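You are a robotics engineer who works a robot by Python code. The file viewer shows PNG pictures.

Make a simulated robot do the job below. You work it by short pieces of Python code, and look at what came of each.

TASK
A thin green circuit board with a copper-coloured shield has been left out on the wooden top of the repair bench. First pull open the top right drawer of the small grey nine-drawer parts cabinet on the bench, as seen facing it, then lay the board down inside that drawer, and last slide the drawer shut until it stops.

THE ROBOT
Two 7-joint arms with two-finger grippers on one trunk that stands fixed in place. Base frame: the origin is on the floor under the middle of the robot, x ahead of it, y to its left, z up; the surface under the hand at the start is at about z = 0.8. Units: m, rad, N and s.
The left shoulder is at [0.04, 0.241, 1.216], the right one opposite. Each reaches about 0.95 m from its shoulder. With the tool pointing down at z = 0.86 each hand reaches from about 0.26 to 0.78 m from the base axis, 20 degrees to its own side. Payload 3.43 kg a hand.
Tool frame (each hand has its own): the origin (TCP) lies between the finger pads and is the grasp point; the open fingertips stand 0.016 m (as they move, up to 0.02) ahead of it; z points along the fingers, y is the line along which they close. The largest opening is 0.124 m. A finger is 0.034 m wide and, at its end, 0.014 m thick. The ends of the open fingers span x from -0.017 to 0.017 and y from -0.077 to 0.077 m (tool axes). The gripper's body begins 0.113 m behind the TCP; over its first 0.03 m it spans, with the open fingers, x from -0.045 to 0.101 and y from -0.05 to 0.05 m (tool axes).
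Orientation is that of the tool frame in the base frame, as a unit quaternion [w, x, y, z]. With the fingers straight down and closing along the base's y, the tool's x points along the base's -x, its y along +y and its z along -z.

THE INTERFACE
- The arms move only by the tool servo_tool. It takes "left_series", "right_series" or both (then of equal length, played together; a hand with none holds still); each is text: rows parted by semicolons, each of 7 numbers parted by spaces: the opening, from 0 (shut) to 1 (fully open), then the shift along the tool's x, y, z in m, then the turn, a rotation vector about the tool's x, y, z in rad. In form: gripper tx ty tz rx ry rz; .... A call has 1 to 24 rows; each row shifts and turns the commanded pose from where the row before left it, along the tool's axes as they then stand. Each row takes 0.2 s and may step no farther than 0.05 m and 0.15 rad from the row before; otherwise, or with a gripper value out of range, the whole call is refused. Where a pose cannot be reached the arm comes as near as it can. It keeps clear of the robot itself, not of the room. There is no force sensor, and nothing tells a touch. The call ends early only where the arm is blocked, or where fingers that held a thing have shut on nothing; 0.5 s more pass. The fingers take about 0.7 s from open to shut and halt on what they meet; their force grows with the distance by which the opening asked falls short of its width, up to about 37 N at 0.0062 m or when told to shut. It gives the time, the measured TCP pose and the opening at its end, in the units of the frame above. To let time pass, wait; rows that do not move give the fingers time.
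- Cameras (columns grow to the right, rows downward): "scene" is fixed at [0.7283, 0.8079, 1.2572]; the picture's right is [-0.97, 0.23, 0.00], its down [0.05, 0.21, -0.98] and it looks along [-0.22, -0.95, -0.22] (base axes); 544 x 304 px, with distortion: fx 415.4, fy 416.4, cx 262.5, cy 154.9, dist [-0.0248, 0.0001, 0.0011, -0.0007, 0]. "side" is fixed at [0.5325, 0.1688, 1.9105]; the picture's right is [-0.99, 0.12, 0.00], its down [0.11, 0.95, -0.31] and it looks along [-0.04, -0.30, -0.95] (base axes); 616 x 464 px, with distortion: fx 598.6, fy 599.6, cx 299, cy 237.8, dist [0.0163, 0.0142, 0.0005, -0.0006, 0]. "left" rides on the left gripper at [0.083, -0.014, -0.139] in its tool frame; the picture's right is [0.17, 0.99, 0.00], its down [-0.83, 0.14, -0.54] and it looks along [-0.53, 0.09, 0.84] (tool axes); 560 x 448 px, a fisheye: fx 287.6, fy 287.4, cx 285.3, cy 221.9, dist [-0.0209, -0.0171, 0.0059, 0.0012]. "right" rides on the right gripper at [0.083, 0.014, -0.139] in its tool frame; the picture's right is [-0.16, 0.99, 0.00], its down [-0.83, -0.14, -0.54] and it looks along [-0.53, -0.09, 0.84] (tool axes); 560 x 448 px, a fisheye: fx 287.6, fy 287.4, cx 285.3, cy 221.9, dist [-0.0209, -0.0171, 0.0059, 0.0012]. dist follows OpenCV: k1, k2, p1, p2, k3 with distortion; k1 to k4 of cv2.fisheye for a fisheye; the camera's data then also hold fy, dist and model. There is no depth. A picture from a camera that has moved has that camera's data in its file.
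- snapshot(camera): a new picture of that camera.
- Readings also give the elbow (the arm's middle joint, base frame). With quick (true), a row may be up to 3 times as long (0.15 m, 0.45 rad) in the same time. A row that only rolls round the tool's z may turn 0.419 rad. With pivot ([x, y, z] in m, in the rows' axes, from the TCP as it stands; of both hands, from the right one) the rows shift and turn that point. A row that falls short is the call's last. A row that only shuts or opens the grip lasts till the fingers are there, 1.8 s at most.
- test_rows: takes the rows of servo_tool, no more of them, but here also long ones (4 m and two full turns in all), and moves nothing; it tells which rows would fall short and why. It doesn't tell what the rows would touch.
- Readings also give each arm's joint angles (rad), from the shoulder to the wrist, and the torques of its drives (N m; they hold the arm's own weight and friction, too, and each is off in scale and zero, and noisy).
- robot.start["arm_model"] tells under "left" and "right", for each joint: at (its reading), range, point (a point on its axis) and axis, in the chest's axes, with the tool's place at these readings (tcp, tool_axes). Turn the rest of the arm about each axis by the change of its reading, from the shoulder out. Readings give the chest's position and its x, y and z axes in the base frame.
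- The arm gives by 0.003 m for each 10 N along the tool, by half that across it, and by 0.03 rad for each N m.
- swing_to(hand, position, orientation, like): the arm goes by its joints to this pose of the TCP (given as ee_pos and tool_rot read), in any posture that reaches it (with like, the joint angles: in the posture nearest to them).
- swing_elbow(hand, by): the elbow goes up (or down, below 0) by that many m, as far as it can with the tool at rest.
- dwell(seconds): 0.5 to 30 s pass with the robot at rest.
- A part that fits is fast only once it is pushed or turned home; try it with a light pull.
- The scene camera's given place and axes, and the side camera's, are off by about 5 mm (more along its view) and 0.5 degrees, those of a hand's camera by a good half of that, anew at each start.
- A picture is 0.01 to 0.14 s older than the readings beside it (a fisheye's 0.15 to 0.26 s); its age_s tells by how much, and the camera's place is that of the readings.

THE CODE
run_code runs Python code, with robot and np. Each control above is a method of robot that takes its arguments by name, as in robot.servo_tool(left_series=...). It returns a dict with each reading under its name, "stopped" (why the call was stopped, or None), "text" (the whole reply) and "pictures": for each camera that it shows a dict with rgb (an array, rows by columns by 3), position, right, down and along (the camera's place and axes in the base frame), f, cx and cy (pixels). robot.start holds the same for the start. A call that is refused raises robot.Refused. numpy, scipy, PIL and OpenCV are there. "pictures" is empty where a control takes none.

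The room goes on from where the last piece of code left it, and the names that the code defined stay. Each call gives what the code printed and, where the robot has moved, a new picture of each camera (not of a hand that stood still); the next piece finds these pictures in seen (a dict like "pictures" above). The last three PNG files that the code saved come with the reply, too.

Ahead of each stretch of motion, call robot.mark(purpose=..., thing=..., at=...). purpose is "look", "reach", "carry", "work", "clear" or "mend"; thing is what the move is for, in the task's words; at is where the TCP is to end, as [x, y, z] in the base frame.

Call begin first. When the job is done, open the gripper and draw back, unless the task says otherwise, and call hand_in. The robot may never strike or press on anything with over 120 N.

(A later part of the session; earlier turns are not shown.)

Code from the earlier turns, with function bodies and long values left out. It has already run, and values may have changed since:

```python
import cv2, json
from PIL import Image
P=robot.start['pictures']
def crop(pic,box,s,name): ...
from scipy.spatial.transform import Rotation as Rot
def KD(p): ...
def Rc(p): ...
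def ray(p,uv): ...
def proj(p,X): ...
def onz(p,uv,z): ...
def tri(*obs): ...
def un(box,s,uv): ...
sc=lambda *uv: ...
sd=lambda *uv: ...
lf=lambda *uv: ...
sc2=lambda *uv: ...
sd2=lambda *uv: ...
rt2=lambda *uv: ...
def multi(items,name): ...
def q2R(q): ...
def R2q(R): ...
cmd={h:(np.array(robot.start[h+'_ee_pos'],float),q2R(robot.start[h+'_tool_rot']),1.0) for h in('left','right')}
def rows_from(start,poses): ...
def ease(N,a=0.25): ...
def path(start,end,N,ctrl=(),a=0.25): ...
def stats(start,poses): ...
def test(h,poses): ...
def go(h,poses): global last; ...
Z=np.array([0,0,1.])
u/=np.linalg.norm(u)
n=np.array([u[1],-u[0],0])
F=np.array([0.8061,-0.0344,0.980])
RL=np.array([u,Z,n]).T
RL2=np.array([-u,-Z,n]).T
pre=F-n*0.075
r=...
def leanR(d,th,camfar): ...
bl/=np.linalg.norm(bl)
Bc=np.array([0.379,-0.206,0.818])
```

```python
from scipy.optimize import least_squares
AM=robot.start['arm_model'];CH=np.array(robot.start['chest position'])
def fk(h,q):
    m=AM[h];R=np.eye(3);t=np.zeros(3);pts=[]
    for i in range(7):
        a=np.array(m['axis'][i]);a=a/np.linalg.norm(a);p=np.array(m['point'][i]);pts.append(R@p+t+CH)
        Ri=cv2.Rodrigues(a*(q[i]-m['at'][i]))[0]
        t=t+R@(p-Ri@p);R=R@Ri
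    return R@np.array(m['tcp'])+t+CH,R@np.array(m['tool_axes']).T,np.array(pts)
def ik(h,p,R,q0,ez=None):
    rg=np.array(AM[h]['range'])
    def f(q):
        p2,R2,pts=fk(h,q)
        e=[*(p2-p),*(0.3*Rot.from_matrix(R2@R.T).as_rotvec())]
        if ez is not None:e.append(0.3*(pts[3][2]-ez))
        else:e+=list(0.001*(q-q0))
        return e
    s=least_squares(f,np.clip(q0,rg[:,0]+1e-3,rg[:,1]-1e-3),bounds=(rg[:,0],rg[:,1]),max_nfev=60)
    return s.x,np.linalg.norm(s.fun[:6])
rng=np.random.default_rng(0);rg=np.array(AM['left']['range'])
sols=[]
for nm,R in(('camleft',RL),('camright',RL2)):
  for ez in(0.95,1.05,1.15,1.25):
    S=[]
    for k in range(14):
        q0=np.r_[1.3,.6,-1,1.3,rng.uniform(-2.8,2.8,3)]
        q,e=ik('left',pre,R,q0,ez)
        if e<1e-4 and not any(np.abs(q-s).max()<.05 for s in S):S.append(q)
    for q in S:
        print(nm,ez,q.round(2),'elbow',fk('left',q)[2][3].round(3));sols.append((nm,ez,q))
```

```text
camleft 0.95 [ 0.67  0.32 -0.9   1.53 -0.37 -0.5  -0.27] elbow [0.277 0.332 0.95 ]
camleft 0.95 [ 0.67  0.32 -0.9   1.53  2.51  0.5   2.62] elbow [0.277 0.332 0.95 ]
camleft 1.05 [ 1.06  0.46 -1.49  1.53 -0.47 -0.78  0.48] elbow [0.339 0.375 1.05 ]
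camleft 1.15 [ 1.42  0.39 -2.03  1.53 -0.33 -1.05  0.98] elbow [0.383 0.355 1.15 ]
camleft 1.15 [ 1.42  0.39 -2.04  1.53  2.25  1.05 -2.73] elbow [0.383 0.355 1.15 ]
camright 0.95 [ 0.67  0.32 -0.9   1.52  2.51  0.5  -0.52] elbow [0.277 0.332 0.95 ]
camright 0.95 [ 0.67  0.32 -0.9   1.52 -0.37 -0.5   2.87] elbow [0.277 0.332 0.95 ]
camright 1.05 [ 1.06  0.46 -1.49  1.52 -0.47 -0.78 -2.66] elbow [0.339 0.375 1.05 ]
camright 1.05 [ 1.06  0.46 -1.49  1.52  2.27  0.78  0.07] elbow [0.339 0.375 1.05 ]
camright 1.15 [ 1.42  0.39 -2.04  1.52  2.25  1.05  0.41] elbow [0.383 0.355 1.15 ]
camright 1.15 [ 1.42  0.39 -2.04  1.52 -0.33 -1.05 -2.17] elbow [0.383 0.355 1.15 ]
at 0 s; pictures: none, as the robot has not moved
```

```python
qs=np.array(robot.start['left_joint angles'])
for nm,ez,q in sols:
    if q[5]<0 and ez>1:
        print(nm,ez)
        for s in np.linspace(0,1,9):
            p,R,pts=fk('left',qs+(q-qs)*s);print('  ',p.round(3),'z',R[:,2].round(2),'x',R[:,0].round(2),'wrist',pts[5].round(2))
for nm,R,q in(('L',RL,sols[2][2]),('R',RL2,sols[-1][2])):
  for d in(0.02,0.08,0.135,0.19):
    q2,e=ik('left',F-n*d,R,q,1.1);print(nm,d,q2.round(2),e)
```

```text
camleft 1.05
   [0.316 0.123 1.214] z [-0. -0. -1.] x [-1.    0.08  0.  ] wrist [0.32 0.12 1.46]
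   [0.345 0.053 1.19 ] z [-0.1  -0.26 -0.96] x [-0.99 -0.11  0.13] wrist [0.37 0.12 1.43]
   [ 0.372 -0.018  1.18 ] z [-0.18 -0.53 -0.83] x [-0.87 -0.3   0.39] wrist [0.42 0.11 1.38]
   [ 0.408 -0.081  1.181] z [-0.2  -0.77 -0.61] x [-0.59 -0.4   0.7 ] wrist [0.46 0.11 1.33]
   [ 0.465 -0.125  1.185] z [-0.1  -0.93 -0.35] x [-0.16 -0.33  0.93] wrist [0.49 0.1  1.27]
   [ 0.541 -0.141  1.175] z [ 0.11 -0.99 -0.11] x [ 0.31 -0.07  0.95] wrist [0.51 0.1  1.2 ]
   [ 0.625 -0.125  1.139] z [ 0.41 -0.91  0.03] x [0.62 0.3  0.73] wrist [0.53 0.1  1.13]
   [ 0.697 -0.076  1.071] z [ 0.7  -0.71  0.06] x [0.65 0.67 0.36] wrist [0.53 0.1  1.06]
   [ 0.738 -0.003  0.98 ] z [ 0.91 -0.42  0.  ] x [ 0.42  0.91 -0.  ] wrist [0.52 0.1  0.98]
camleft 1.15
   [0.316 0.123 1.214] z [-0. -0. -1.] x [-1.    0.08  0.  ] wrist [0.32 0.12 1.46]
   [0.347 0.052 1.183] z [-0.09 -0.23 -0.97] x [-0.98 -0.17  0.13] wrist [0.37 0.11 1.42]
   [ 0.375 -0.021  1.162] z [-0.16 -0.48 -0.86] x [-0.82 -0.42  0.39] wrist [0.42 0.1  1.37]
   [ 0.413 -0.087  1.15 ] z [-0.17 -0.71 -0.68] x [-0.46 -0.55  0.69] wrist [0.45 0.09 1.32]
   [ 0.471 -0.134  1.139] z [-0.06 -0.88 -0.47] x [ 0.04 -0.47  0.88] wrist [0.48 0.08 1.25]
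   [ 0.547 -0.151  1.118] z [ 0.17 -0.95 -0.28] x [ 0.51 -0.16  0.85] wrist [0.51 0.08 1.19]
   [ 0.629 -0.133  1.082] z [ 0.45 -0.88 -0.15] x [0.74 0.28 0.61] wrist [0.52 0.08 1.12]
   [ 0.697 -0.08   1.032] z [ 0.72 -0.69 -0.07] x [0.68 0.68 0.29] wrist [0.52 0.09 1.05]
   [ 0.738 -0.003  0.98 ] z [ 0.91 -0.42  0.  ] x [ 0.42  0.91 -0.  ] wrist [0.52 0.1  0.98]
camright 1.05
   [0.316 0.123 1.214] z [-0. -0. -1.] x [-1.    0.08  0.  ] wrist [0.32 0.12 1.46]
   [0.345 0.054 1.19 ] z [-0.1  -0.26 -0.96] x [-0.96  0.26  0.03] wrist [0.37 0.12 1.43]
   [ 0.372 -0.018  1.18 ] z [-0.18 -0.53 -0.83] x [-0.94  0.35 -0.01] wrist [0.42 0.11 1.38]
   [ 0.408 -0.081  1.181] z [-0.2  -0.77 -0.61] x [-0.95  0.31 -0.08] wrist [0.46 0.11 1.33]
   [ 0.465 -0.125  1.185] z [-0.1  -0.93 -0.35] x [-0.98  0.15 -0.11] wrist [0.49 0.1  1.27]
   [ 0.541 -0.141  1.175] z [ 0.11 -0.99 -0.11] x [-0.99 -0.1  -0.09] wrist [0.51 0.1  1.2 ]
   [ 0.625 -0.125  1.139] z [ 0.41 -0.91  0.03] x [-0.91 -0.41 -0.03] wrist [0.53 0.1  1.13]
   [ 0.697 -0.076  1.071] z [ 0.7  -0.71  0.06] x [-0.72 -0.7   0.03] wrist [0.53 0.1  1.06]
   [ 0.738 -0.003  0.98 ] z [ 0.91 -0.42 -0.  ] x [-0.42 -0.91  0.  ] wrist [0.52 0.1  0.98]
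camright 1.15
   [0.316 0.123 1.214] z [-0. -0. -1.] x [-1.    0.08  0.  ] wrist [0.32 0.12 1.46]
   [0.347 0.052 1.183] z [-0.09 -0.23 -0.97] x [-0.98  0.21  0.04] wrist [0.37 0.11 1.42]
   [ 0.375 -0.021  1.162] z [-0.16 -0.48 -0.86] x [-0.97  0.25  0.05] wrist [0.42 0.1  1.37]
   [ 0.413 -0.087  1.15 ] z [-0.17 -0.71 -0.68] x [-0.98  0.19  0.05] wrist [0.45 0.09 1.32]
   [ 0.471 -0.134  1.139] z [-0.06 -0.88 -0.47] x [-1.    0.03  0.06] wrist [0.48 0.08 1.25]
   [ 0.547 -0.151  1.118] z [ 0.17 -0.95 -0.28] x [-0.98 -0.2   0.09] wrist [0.51 0.08 1.19]
   [ 0.629 -0.133  1.081] z [ 0.45 -0.88 -0.15] x [-0.88 -0.47  0.12] wrist [0.52 0.08 1.12]
   [ 0.697 -0.08   1.031] z [ 0.72 -0.69 -0.07] x [-0.69 -0.72  0.09] wrist [0.52 0.09 1.05]
   [ 0.738 -0.003  0.98 ] z [ 0.91 -0.42 -0.  ] x [-0.42 -0.91  0.  ] wrist [0.52 0.1  0.98]
L 0.02 [ 1.26  0.32 -1.75  1.28 -0.48 -0.79  0.78] 1.1003631123624775e-13
L 0.08 [ 1.24  0.46 -1.77  1.55 -0.41 -0.93  0.73] 5.765401287554482e-12
L 0.135 [ 1.23  0.57 -1.79  1.75 -0.38 -1.04  0.71] 4.20272134556615e-13
L 0.19 [ 1.21  0.68 -1.82  1.93 -0.38 -1.14  0.71] 6.282908448072653e-10
R 0.02 [ 1.26  0.32 -1.75  1.28 -0.48 -0.79 -2.36] 1.799786831271887e-13
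R 0.08 [ 1.24  0.46 -1.77  1.55 -0.41 -0.93 -2.41] 3.740354568559865e-15
R 0.135 [ 1.23  0.57 -1.79  1.75 -0.38 -1.04 -2.43] 1.192819789205699e-09
R 0.19 [ 1.21  0.68 -1.82  1.93 -0.38 -1.14 -2.43] 1.932967197593754e-08
at 0 s; pictures: none, as the robot has not moved
```

```python
pre=F-n*0.09
qL,e=ik('left',pre,RL2,sols[-1][2],1.08);print(qL,e)
robot.mark(purpose='reach',thing='top right drawer',at=(F-n*0.02).tolist())
r=robot.swing_to(hand='left',position=pre.tolist(),orientation=R2q(RL2),like=qL.tolist())
print(r['text']);cmd['left']=(pre,RL2,1.0)
```

```text
[ 1.1653  0.4923 -1.6653  1.585  -0.4283 -0.8961 -2.5111] 2.9667679851625618e-09
time: 4.7
left_ee_pos: [0.723, 0.004, 0.9796]
left_tool_rot: [-0.381, 0.381, -0.596, 0.596]
left_grip_width: 0.124
left_joint angles: [1.155, 0.49, -1.653, 1.585, -0.431, -0.892, -2.525]
left_joint torques: [21.9, -0.17, 11.03, 5.57, -0.76, -0.7, -0.07]
left_elbow: [0.3512, 0.3852, 1.0753]
right_ee_pos: [0.3547, -0.2172, 1.1351]
right_tool_rot: [-0.001, 0.045, 0.999, 0.001]
right_grip_width: 0.1238
right_joint angles: [1.876, 0.969, -1.367, 2.26, -1.95, 2.258, -2.506]
right_joint torques: [13.34, -1.85, 9.02, -1.91, -0.17, 0.1, 0.14]
right_elbow: [0.2584, -0.5262, 1.293]
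chest position: [-0.0001, -0.0012, 1.2158]
chest axes: [[1.0, 0.0, 0.0], [0.0, 1.0, 0.0], [0.0, 0.0, 1.0]]
at 5 s; pictures: scene, left, side
```

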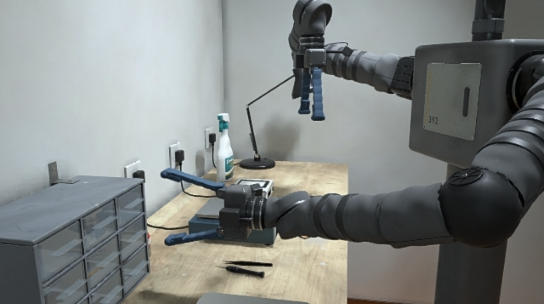

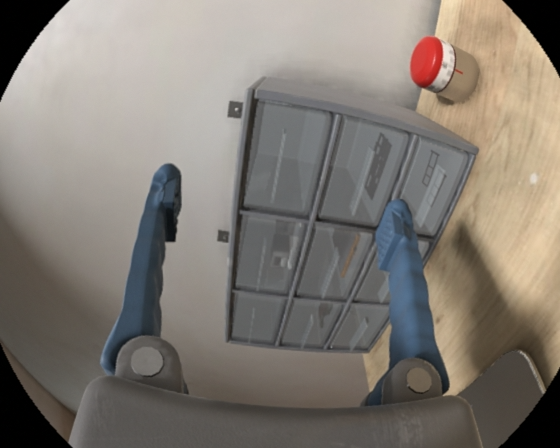

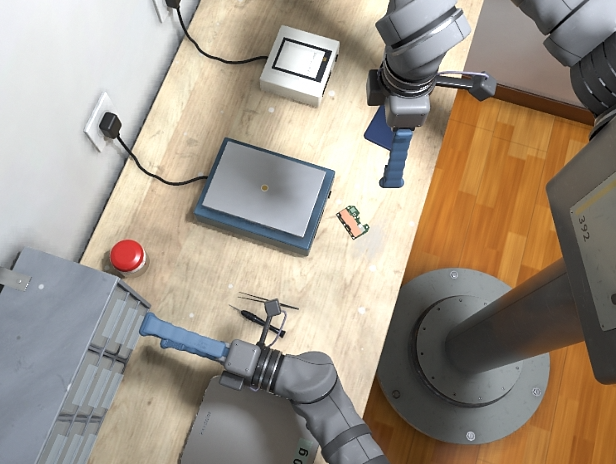

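```python
S1=dict(seen)
def over(p,box,s,polys=(),pts=(),gain=None):
    a=p['rgb']
    if gain:a=np.clip((a.astype(float)-gain[0])*255/(gain[1]-gain[0]),0,255).astype(np.uint8)
    im=Image.fromarray(a).crop(box); im=np.array(im.resize((im.width*s,im.height*s),Image.BICUBIC))
    T=lambda X:((proj(p,X)-np.array(box[:2])+.5)*s-.5).round().astype(np.int32)
    for pl in polys:cv2.polylines(im,[T(pl)],True,(255,0,0),1,cv2.LINE_AA)
    for x in pts:cv2.circle(im,tuple(int(v) for v in T(x)[0]),3,(255,255,0),-1)
    return Image.fromarray(im)
def side_by(ims,name):
    o=Image.new('RGB',(sum(i.width for i in ims),max(i.height for i in ims)));x=0
    for i in ims:o.paste(i,(x,0));x+=i.width
    o.save(name)
tab=[F+u*.03,F+u*.03-n*.014,F-u*.03-n*.014,F-u*.03]
C0=np.array([0.7824,-0.0881,1.0142])
cor=[C0,C0+u*.3268,C0-Z*.219,C0+u*.3268-Z*.219]
pm=np.array(r['left_ee_pos']);Rm=q2R(r['left_tool_rot'])
tips=[pm+Rm@np.array([a,b,.016]) for a in(-.017,.017) for b in(-.077,-.062,.062,.077)]
over(S1['left'],(230,70,410,250),6,pts=tab+cor+[t-Z*.07 for t in tab],gain=(60,190)).save('a.png')
over(S1['scene'],(110,155,240,255),8,pts=tab+tips).save('b.png')
over(S1['side'],(90,270,240,380),7,pts=tab+tips).save('c.png')
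print(proj(S1['left'],cor))
```

```text
[[253.6678  86.0693]
 [230.1158 337.7946]
 [479.8823 144.3635]
 [373.8889 347.6995]]
at 5 s; pictures: a.png, b.png, c.png
```

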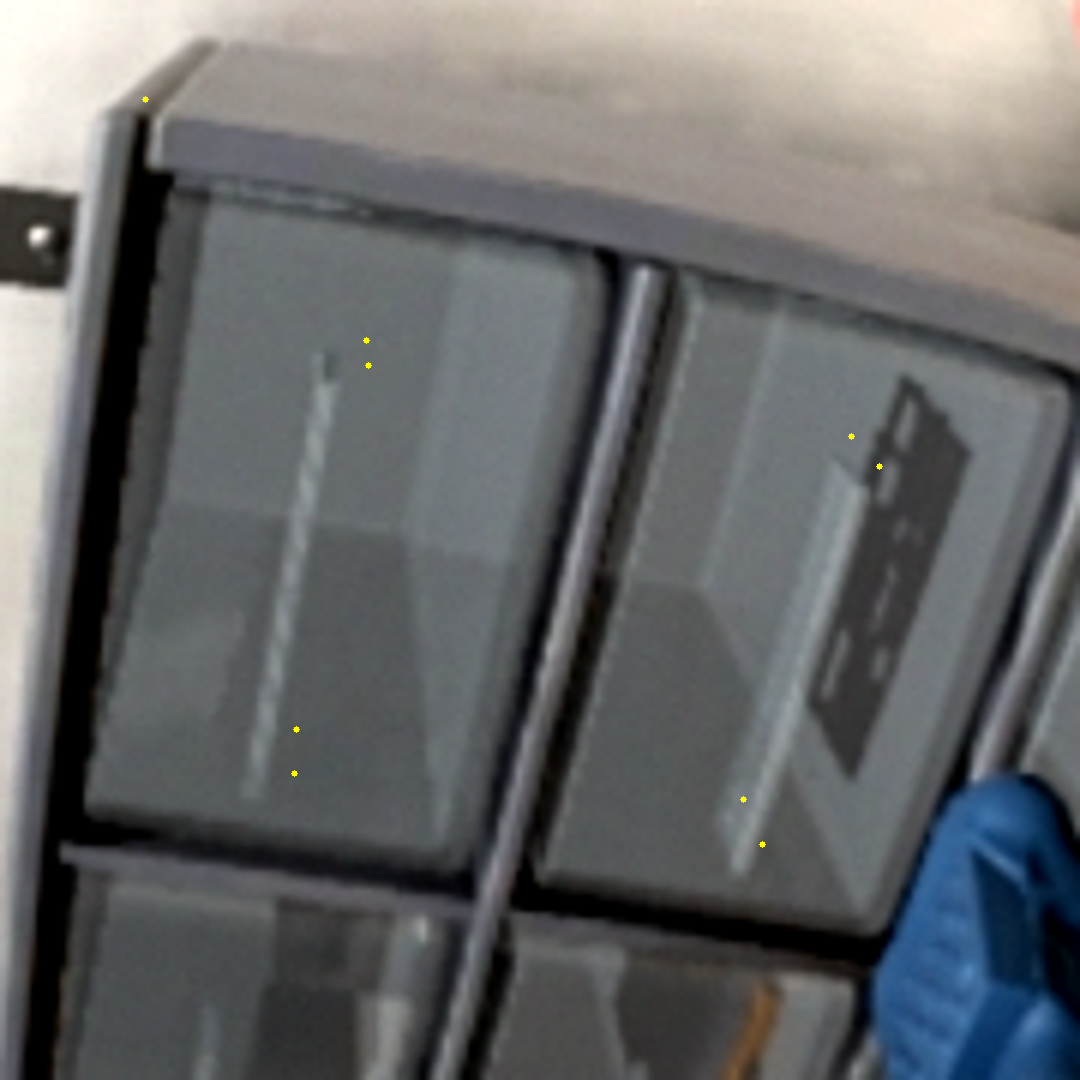

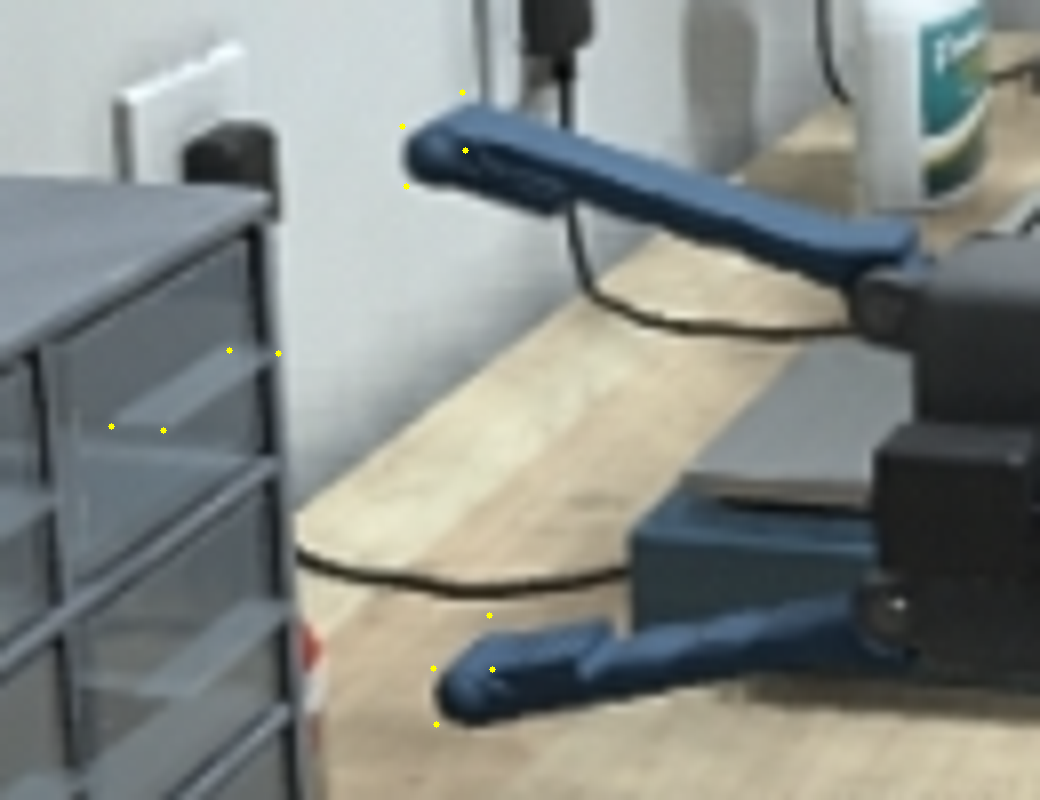

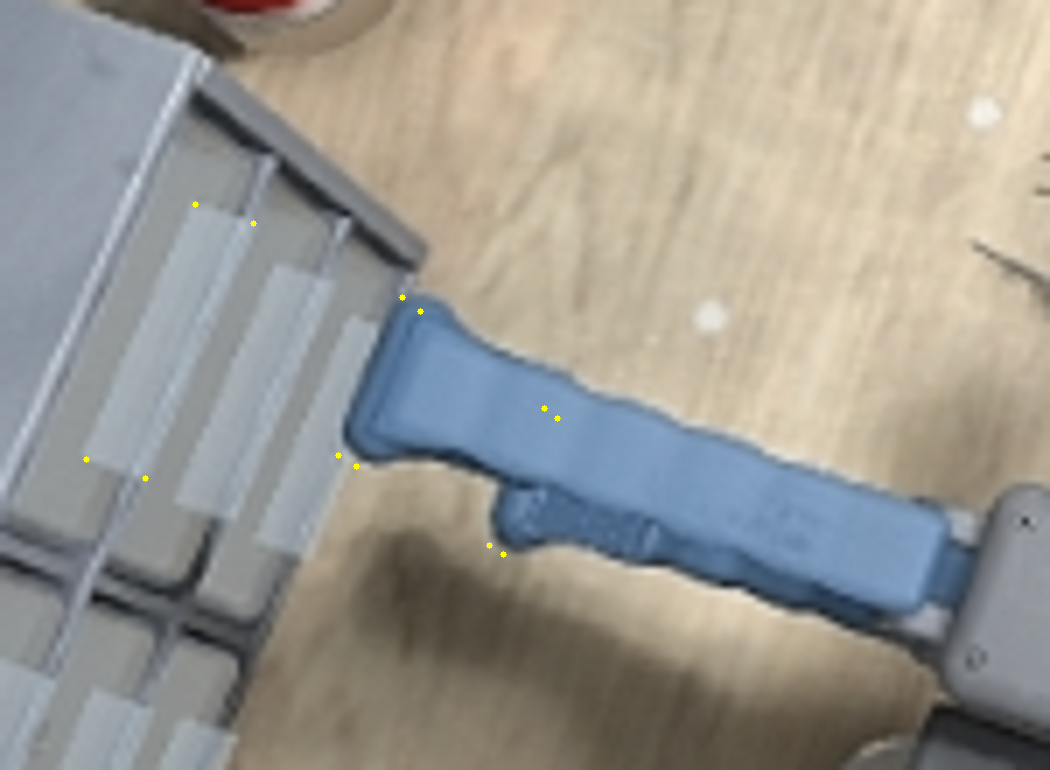

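```python
def tool_pts(r,h,L): 
    return [np.array(r[h+'_ee_pos'])+q2R(r[h+'_tool_rot'])@np.array(x) for x in L]
L=[(.010,.0695,.009),(.010,-.0695,.009),(-.010,.062,.009),(-.010,-.062,.009),(.017,.039,-.108),(.017,-.039,-.108)]
over(S1['left'],(90,150,470,430),3,pts=tool_pts(r,'left',L)).save('a.png')
over(P['right'],(110,150,490,430),3,pts=tool_pts(robot.start,'right',L)).save('b.png')
side_by([over(S1['left'],(140,155,200,250),9,pts=tool_pts(r,'left',L),gain=(0,170)),over(S1['left'],(365,190,425,285),9,pts=tool_pts(r,'left',L),gain=(0,200))],'c.png')
```

```text
at 5 s; pictures: a.png, b.png, c.png
```

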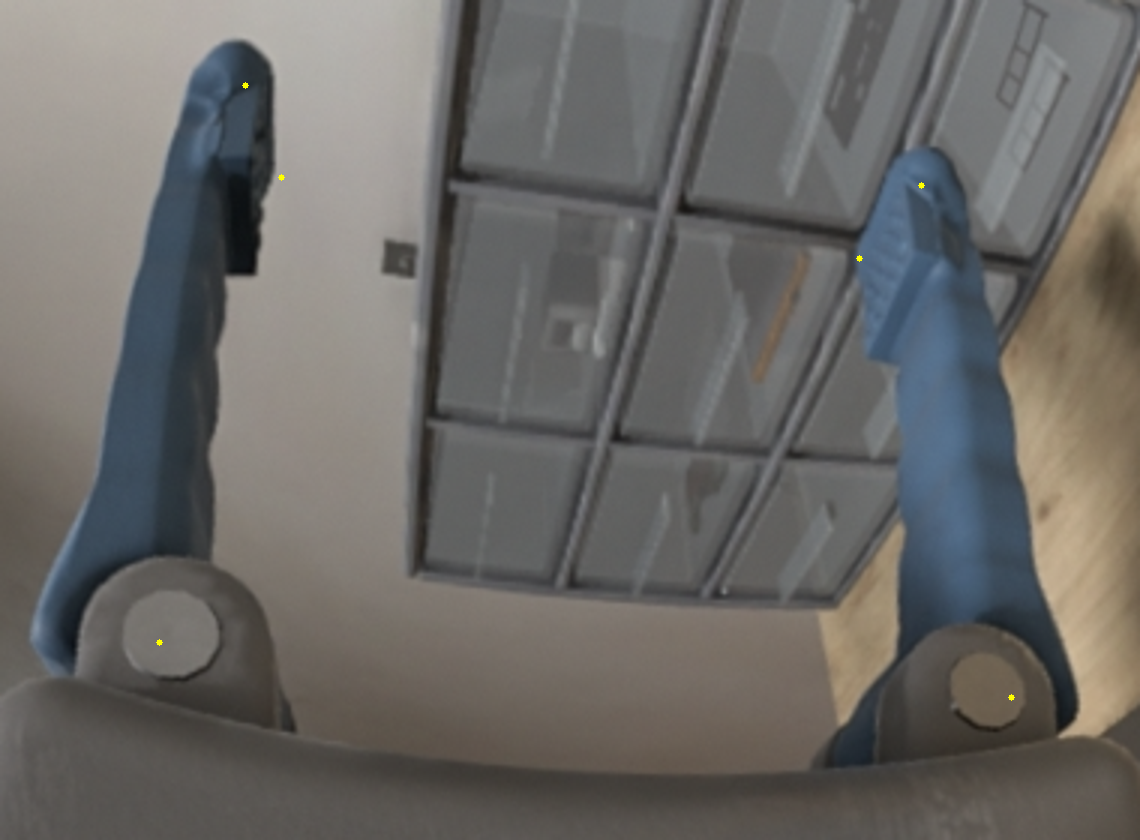

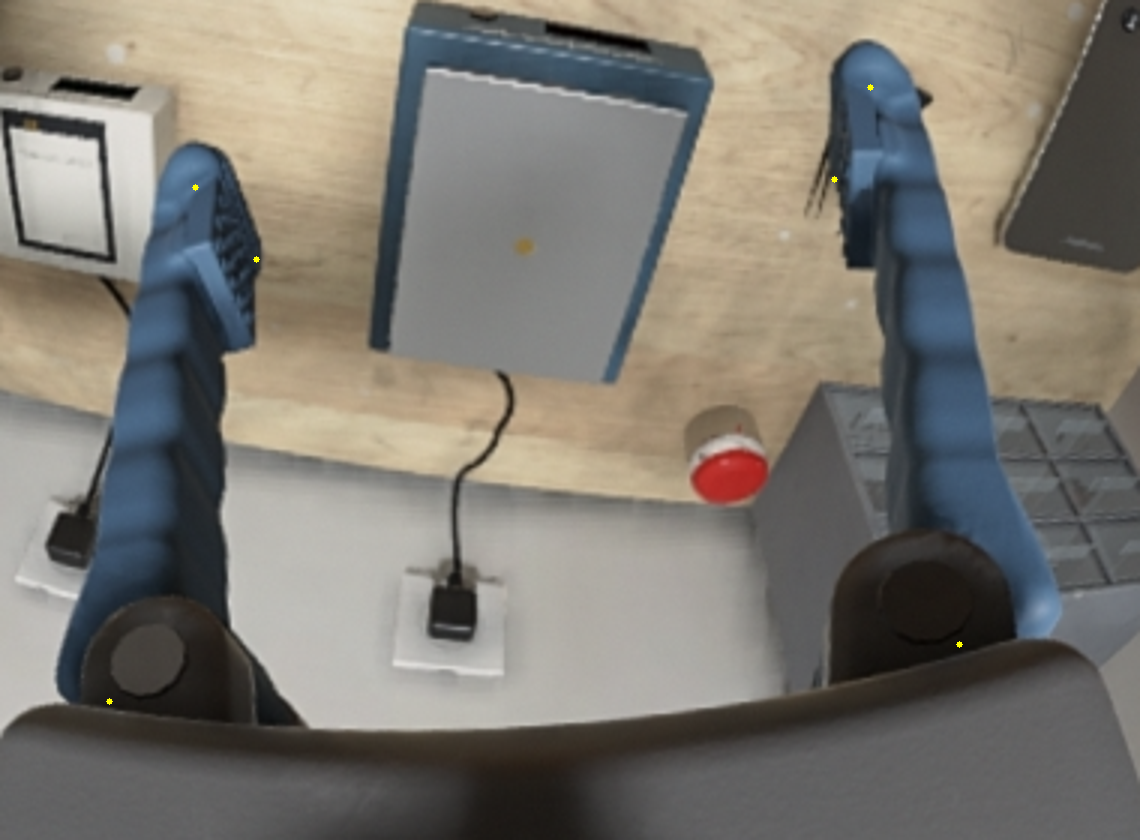

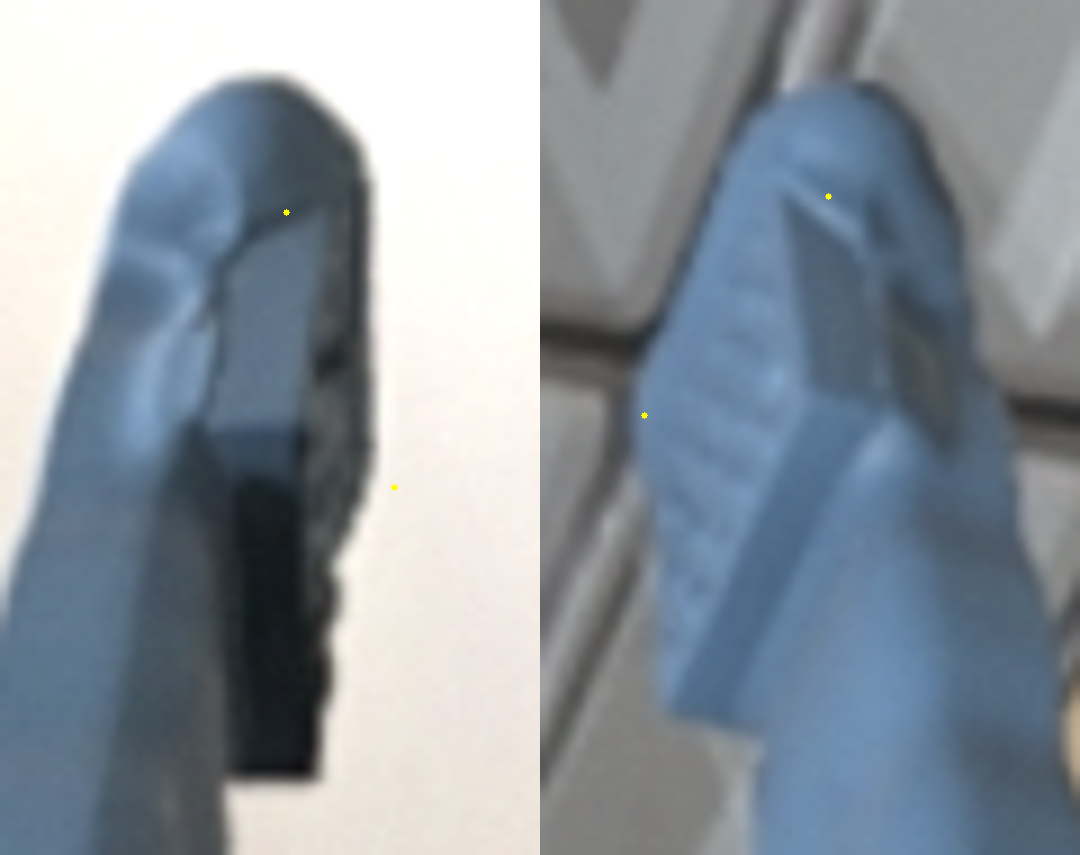

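```python
F[2]=0.982;F=F+u*0.001
ps=path(cmd['left'],(F-n*0.023,RL2,0.16),6,a=0.35)
ps=[(p,R,g) for (p,R,_),g in zip(ps,[.7,.4,.16,.16,.16,.16])]
r=go('left',ps)
```

```text
stopped None t 6.4 pos [0.7863, -0.024, 0.9816] err [ 0.0007 -0.0001 -0.0004] roterr [ 0.0024  0.0015 -0.0034] grip 0.02
 q [1.197, 0.335, -1.648, 1.295, -0.501, -0.738, -2.468] tau [25.03, -0.31, 10.67, 4.76, -0.62, -0.77, -0.08] elbow [0.371, 0.331, 1.0846]
at 6 s; pictures: scene, left, side
```

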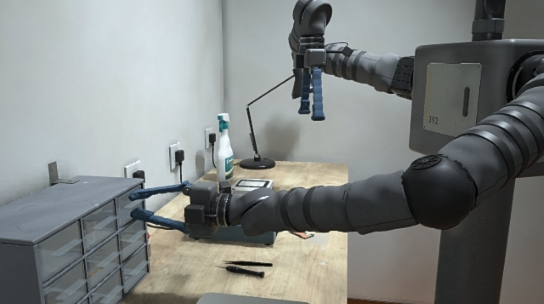

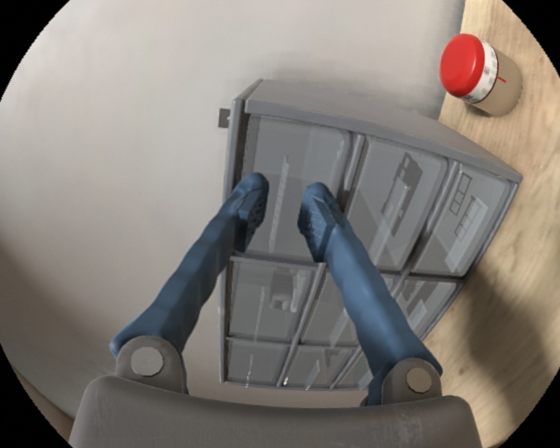

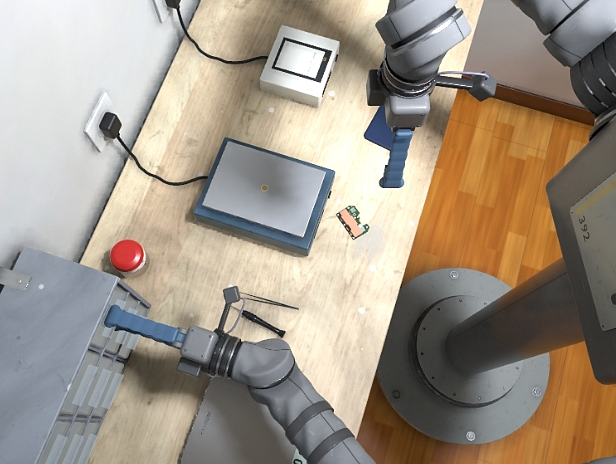

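```python
S2=dict(seen)
over(S2['left'],(235,140,335,270),8,gain=(20,190)).save('a.png')
over(S2['scene'],(110,175,180,230),15,gain=(20,190)).save('b.png')
over(S2['side'],(95,285,165,350),14,gain=(40,230)).save('c.png')
```

```text
at 6 s; pictures: a.png, b.png, c.png
```

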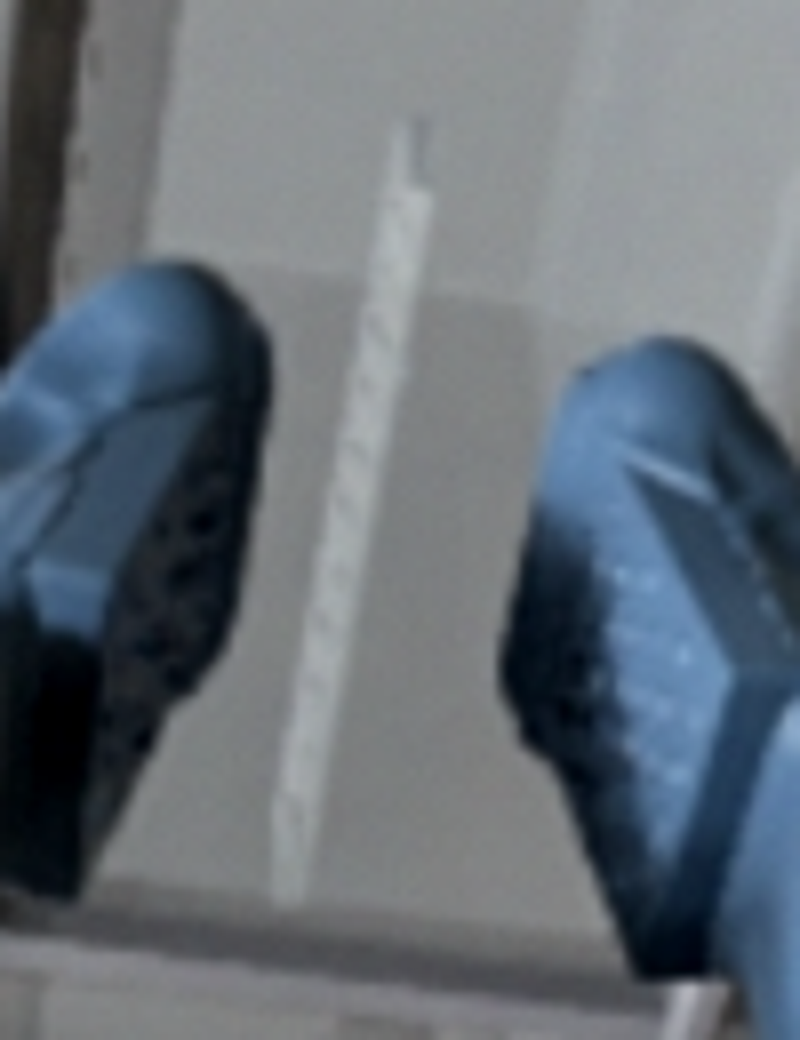

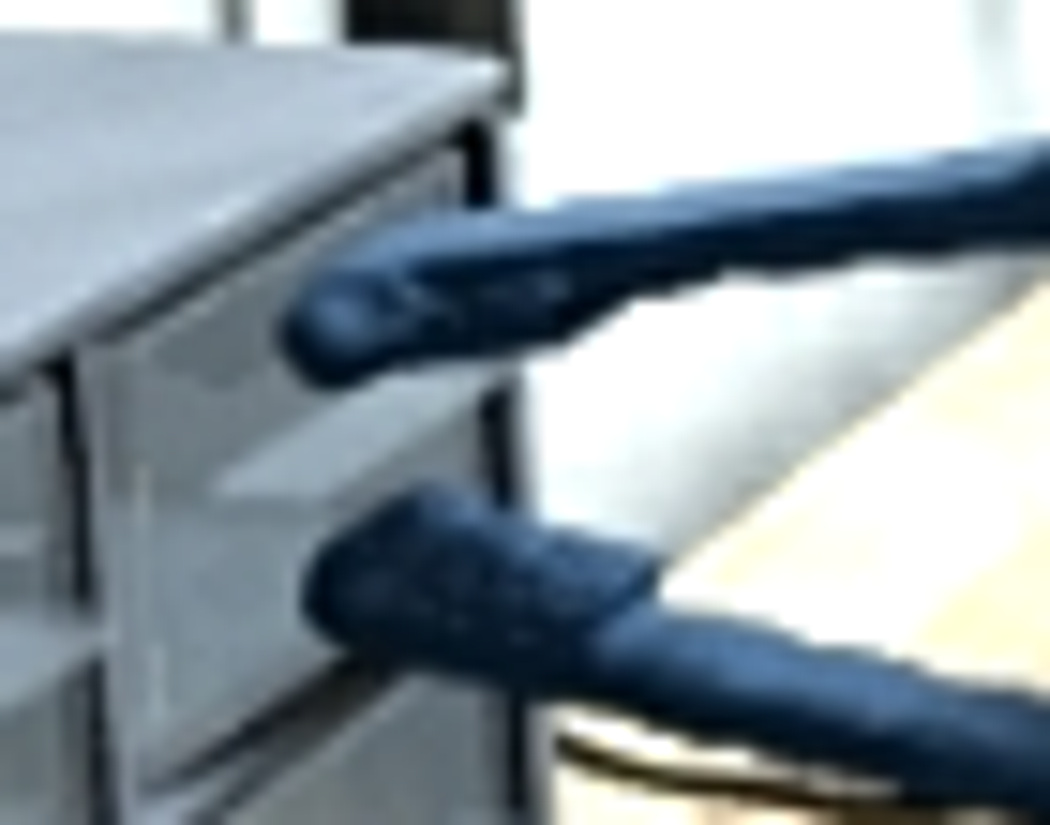

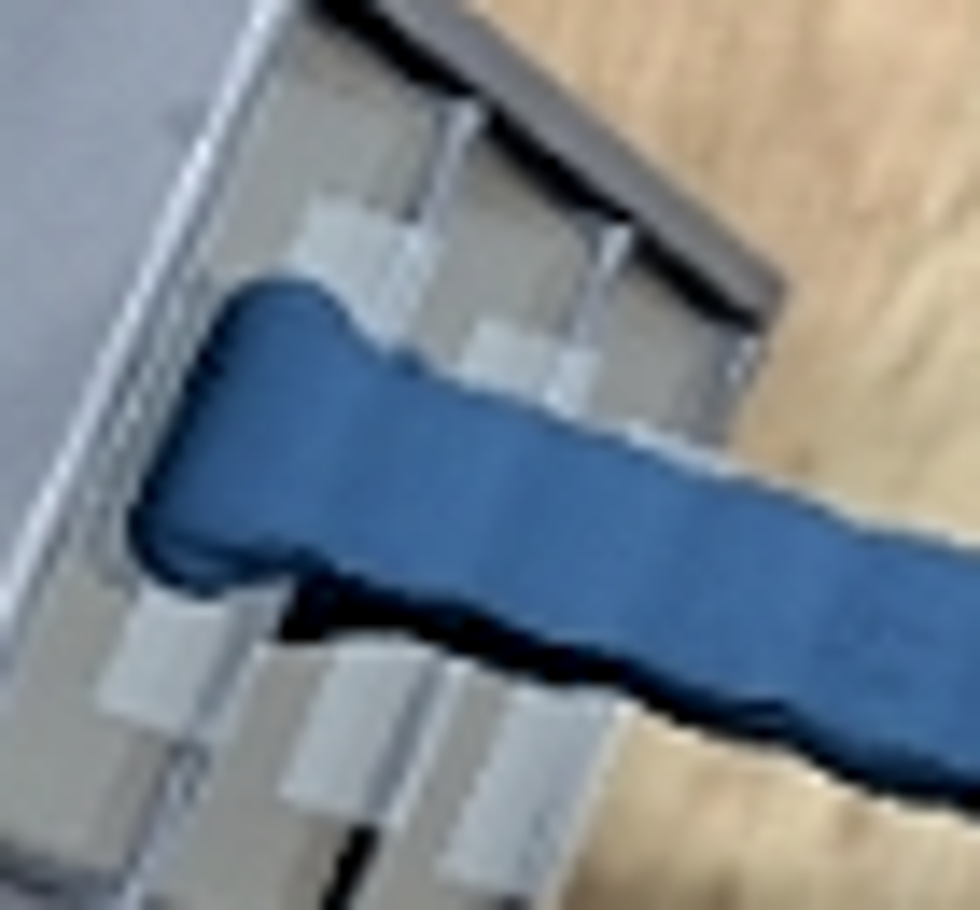

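```python
F[2]=0.9846
G=F-n*0.0205
r=go('left',[(F-n*0.022,RL2,0.12),(G,RL2,0.0),(G,RL2,0.0),(G,RL2,0.0)])
S3={k:robot.snapshot(camera=k)['pictures'][k] for k in('left','scene','side')}
side_by([over(S3['left'],(235,140,335,270),6,gain=(20,190)),over(S3['scene'],(110,175,170,230),12,gain=(20,190))],'a.png')
over(S3['side'],(95,285,165,350),12,gain=(40,230)).save('c.png')
```

```text
stopped None t 7.3 pos [0.7873, -0.0249, 0.9836] err [-0.0006  0.     -0.001 ] roterr [ 0.0016  0.0027 -0.0022] grip 0.0025
 q [1.203, 0.335, -1.648, 1.292, -0.497, -0.737, -2.47] tau [23.42, -2.07, 9.77, 5.1, -0.5, -0.24, -0.06] elbow [0.3719, 0.3332, 1.0851]
at 7 s; pictures: scene, left, side, a.png, c.png
```

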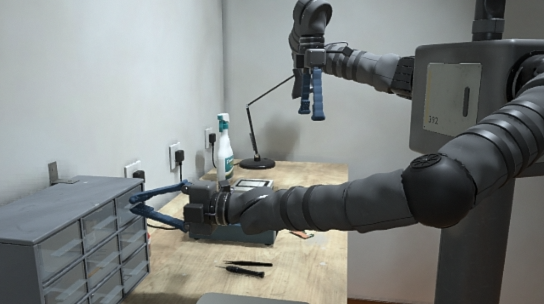

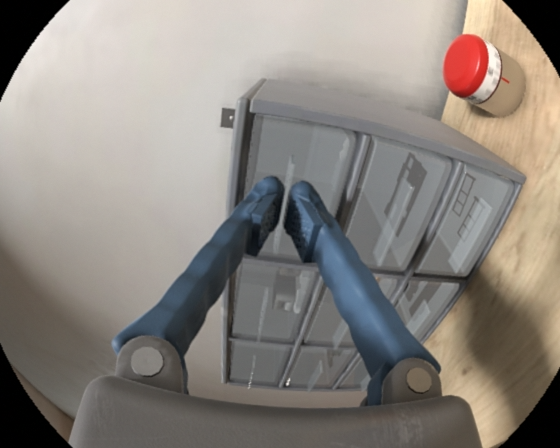

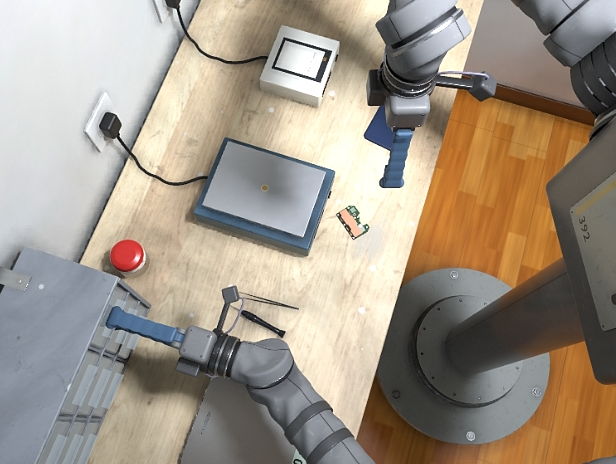

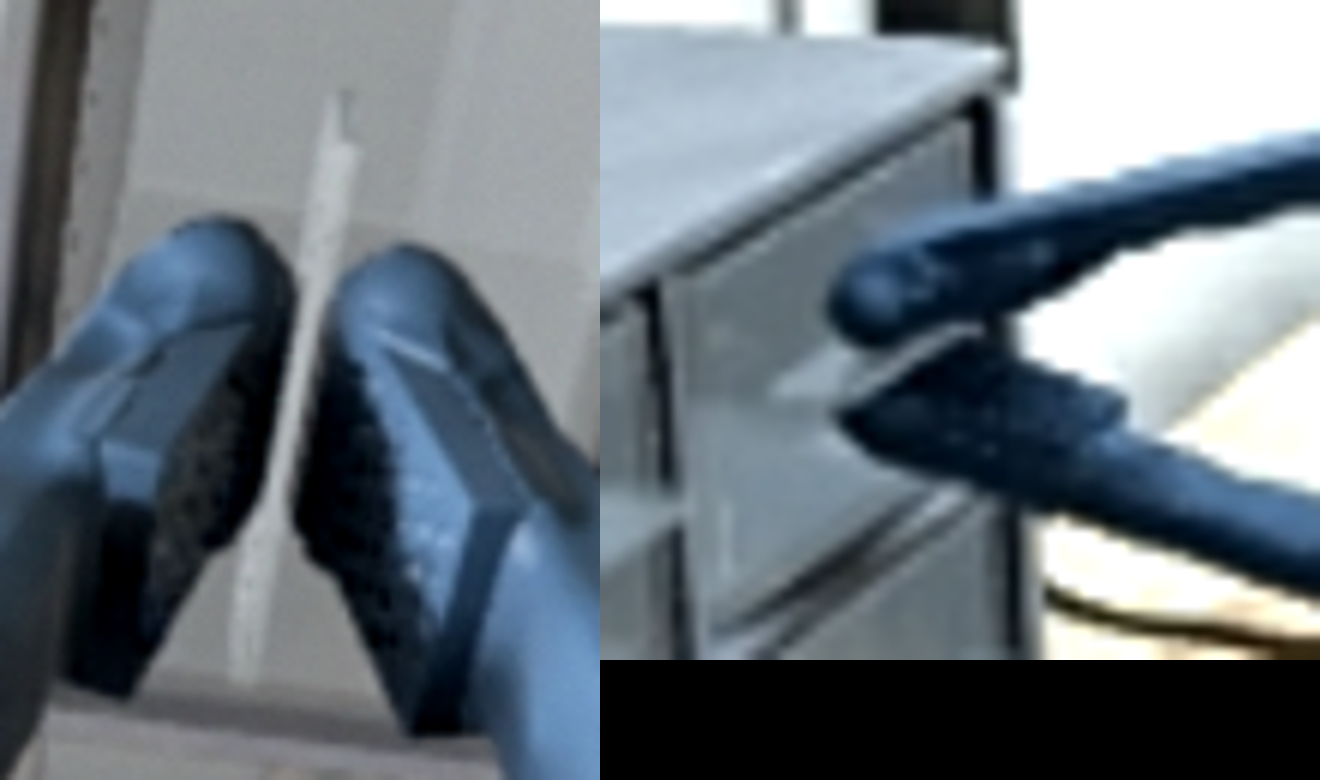

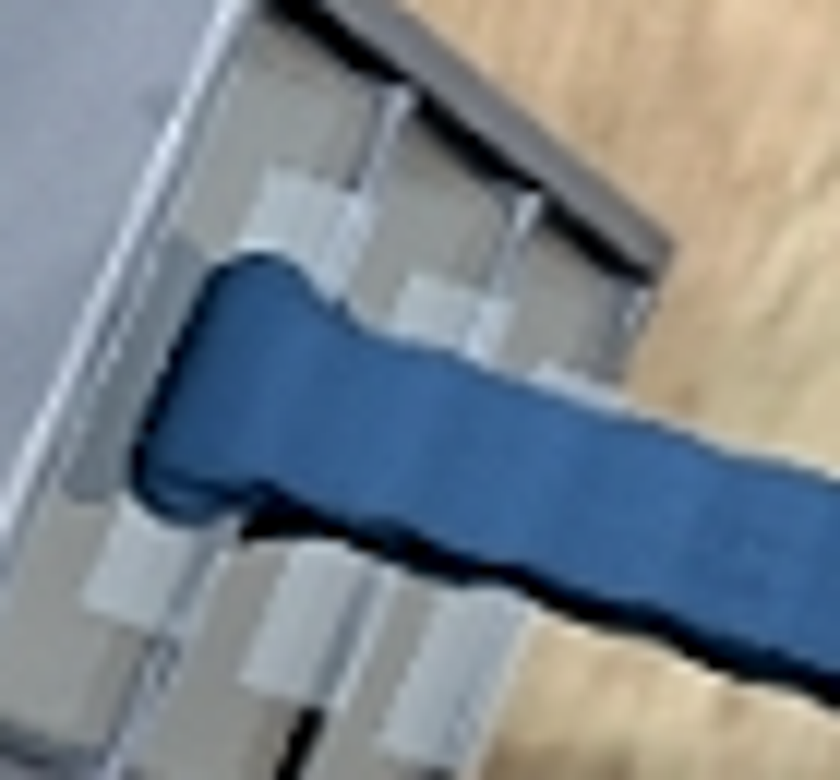

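```python
o,d=ray(S1['left'],un((230,70),6,(408,527)))
X=o+d*((F+u*0.048-o)@u)/(d@u);print('drawer back corner',(X-F)@n,X[2])
OUT=0.10
assert (X-F)@n>0.13
robot.mark(purpose='work',thing='top right drawer',at=(G-n*OUT).tolist())
r=go('left',path(cmd['left'],(G-n*OUT,RL2,0.0),10,a=0.35))
```

```text
drawer back corner 0.1533909340459817 0.9534875760070485
stopped None t 9.8 pos [0.6984, 0.0173, 0.985] err [0.0013 0.0003 0.0004] roterr [0.     0.     0.0029] grip 0.0025
 q [1.14, 0.557, -1.648, 1.703, -0.398, -0.946, -2.555] tau [18.51, -0.92, 9.33, 7.18, -0.68, 0.15, -0.03] elbow [0.3372, 0.4116, 1.0762]
at 10 s; pictures: scene, left, side
```

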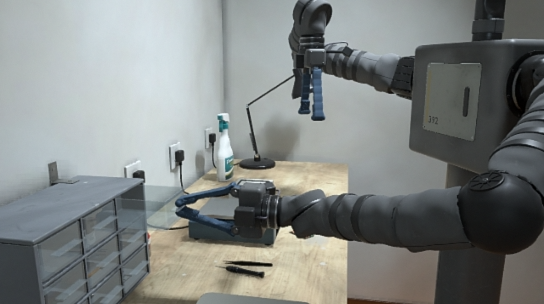

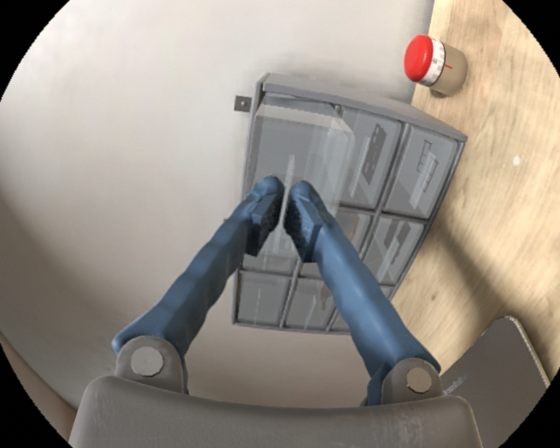

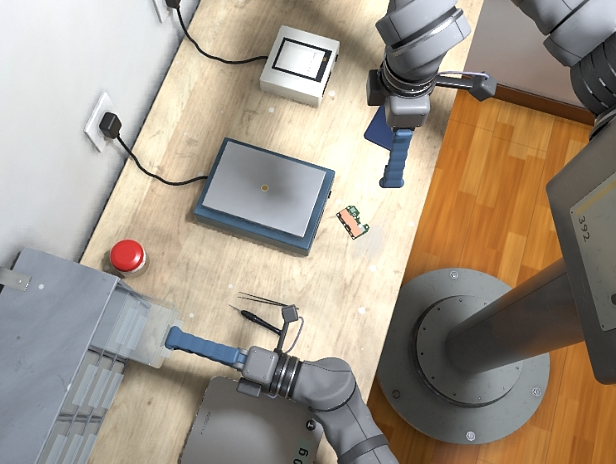

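```python
def snap(k,N=1):
    ps=[robot.snapshot(camera=k)['pictures'][k] for _ in range(N)]
    p=dict(ps[-1]);p['rgb']=np.mean([x['rgb'] for x in ps],0).round().astype(np.uint8);return p
S4=dict(seen)
Fo=F-n*0.099
D=lambda a,b,z:np.array([*(Fo+n*a+u*b)[:2],z])
box=[D(a,b,z) for a in(0,.099) for b in(-.049,.049) for z in(.951,1.008)]
over(S4['left'],(225,65,405,305),4,pts=box,gain=(60,210)).save('a.png')
over(S4['scene'],(105,170,205,240),11,pts=box,gain=(20,230)).save('b.png')
over(S4['side'],(80,270,195,375),9,pts=box,gain=(60,240)).save('c.png')
for camfar in(True,False):
  for th in(15,18,22):
    Rg=leanR(bl if camfar else -bl,th,camfar);Rp=leanR(n,th,camfar)
    pl=D(0.04,0,0.972)
    ps=[(Bc+Z*0.08,Rg,.5),(Bc,Rg,.33),(Bc+Z*0.26,Rg,.33),(pl+Z*0.09-n*0.01,Rp,.33),(pl,Rp,.33)]
    print('---',camfar,th);test('right',ps)
```

```text
--- True 15
(5, np.float64(0.4170681634936908), np.float64(2.4540922863250274))
right hand would fall short: row 5 (row 5: the arm is stretched; short by 0.023 m and 0.0 rad; no clear posture reaches the last pose from here; it does with the tool turned by [0.087, -0.244, 0.052] rad about the base axes)
--- True 18
(5, np.float64(0.4170679793510885), np.float64(2.45409301575959))
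every row is in reach
--- True 22
(5, np.float64(0.41706830112105137), np.float64(2.4540974761406686))
every row is in reach
--- False 15
(5, np.float64(0.41706783369135525), np.float64(1.0602128716441808))
right hand would fall short: row 4, 5 (row 4: the arm is stretched; short by 0.003 m and 0.0 rad; no clear posture reaches the last pose from here; it does with the tool turned by [0.087, -0.244, 0.052] rad about the base axes)
--- False 18
(5, np.float64(0.4170676684903782), np.float64(1.0732068351440929))
every row is in reach
--- False 22
(5, np.float64(0.41706763588175955), np.float64(1.0938591824362036))
every row is in reach
at 10 s; pictures: scene, side, a.png, b.png, c.png
```

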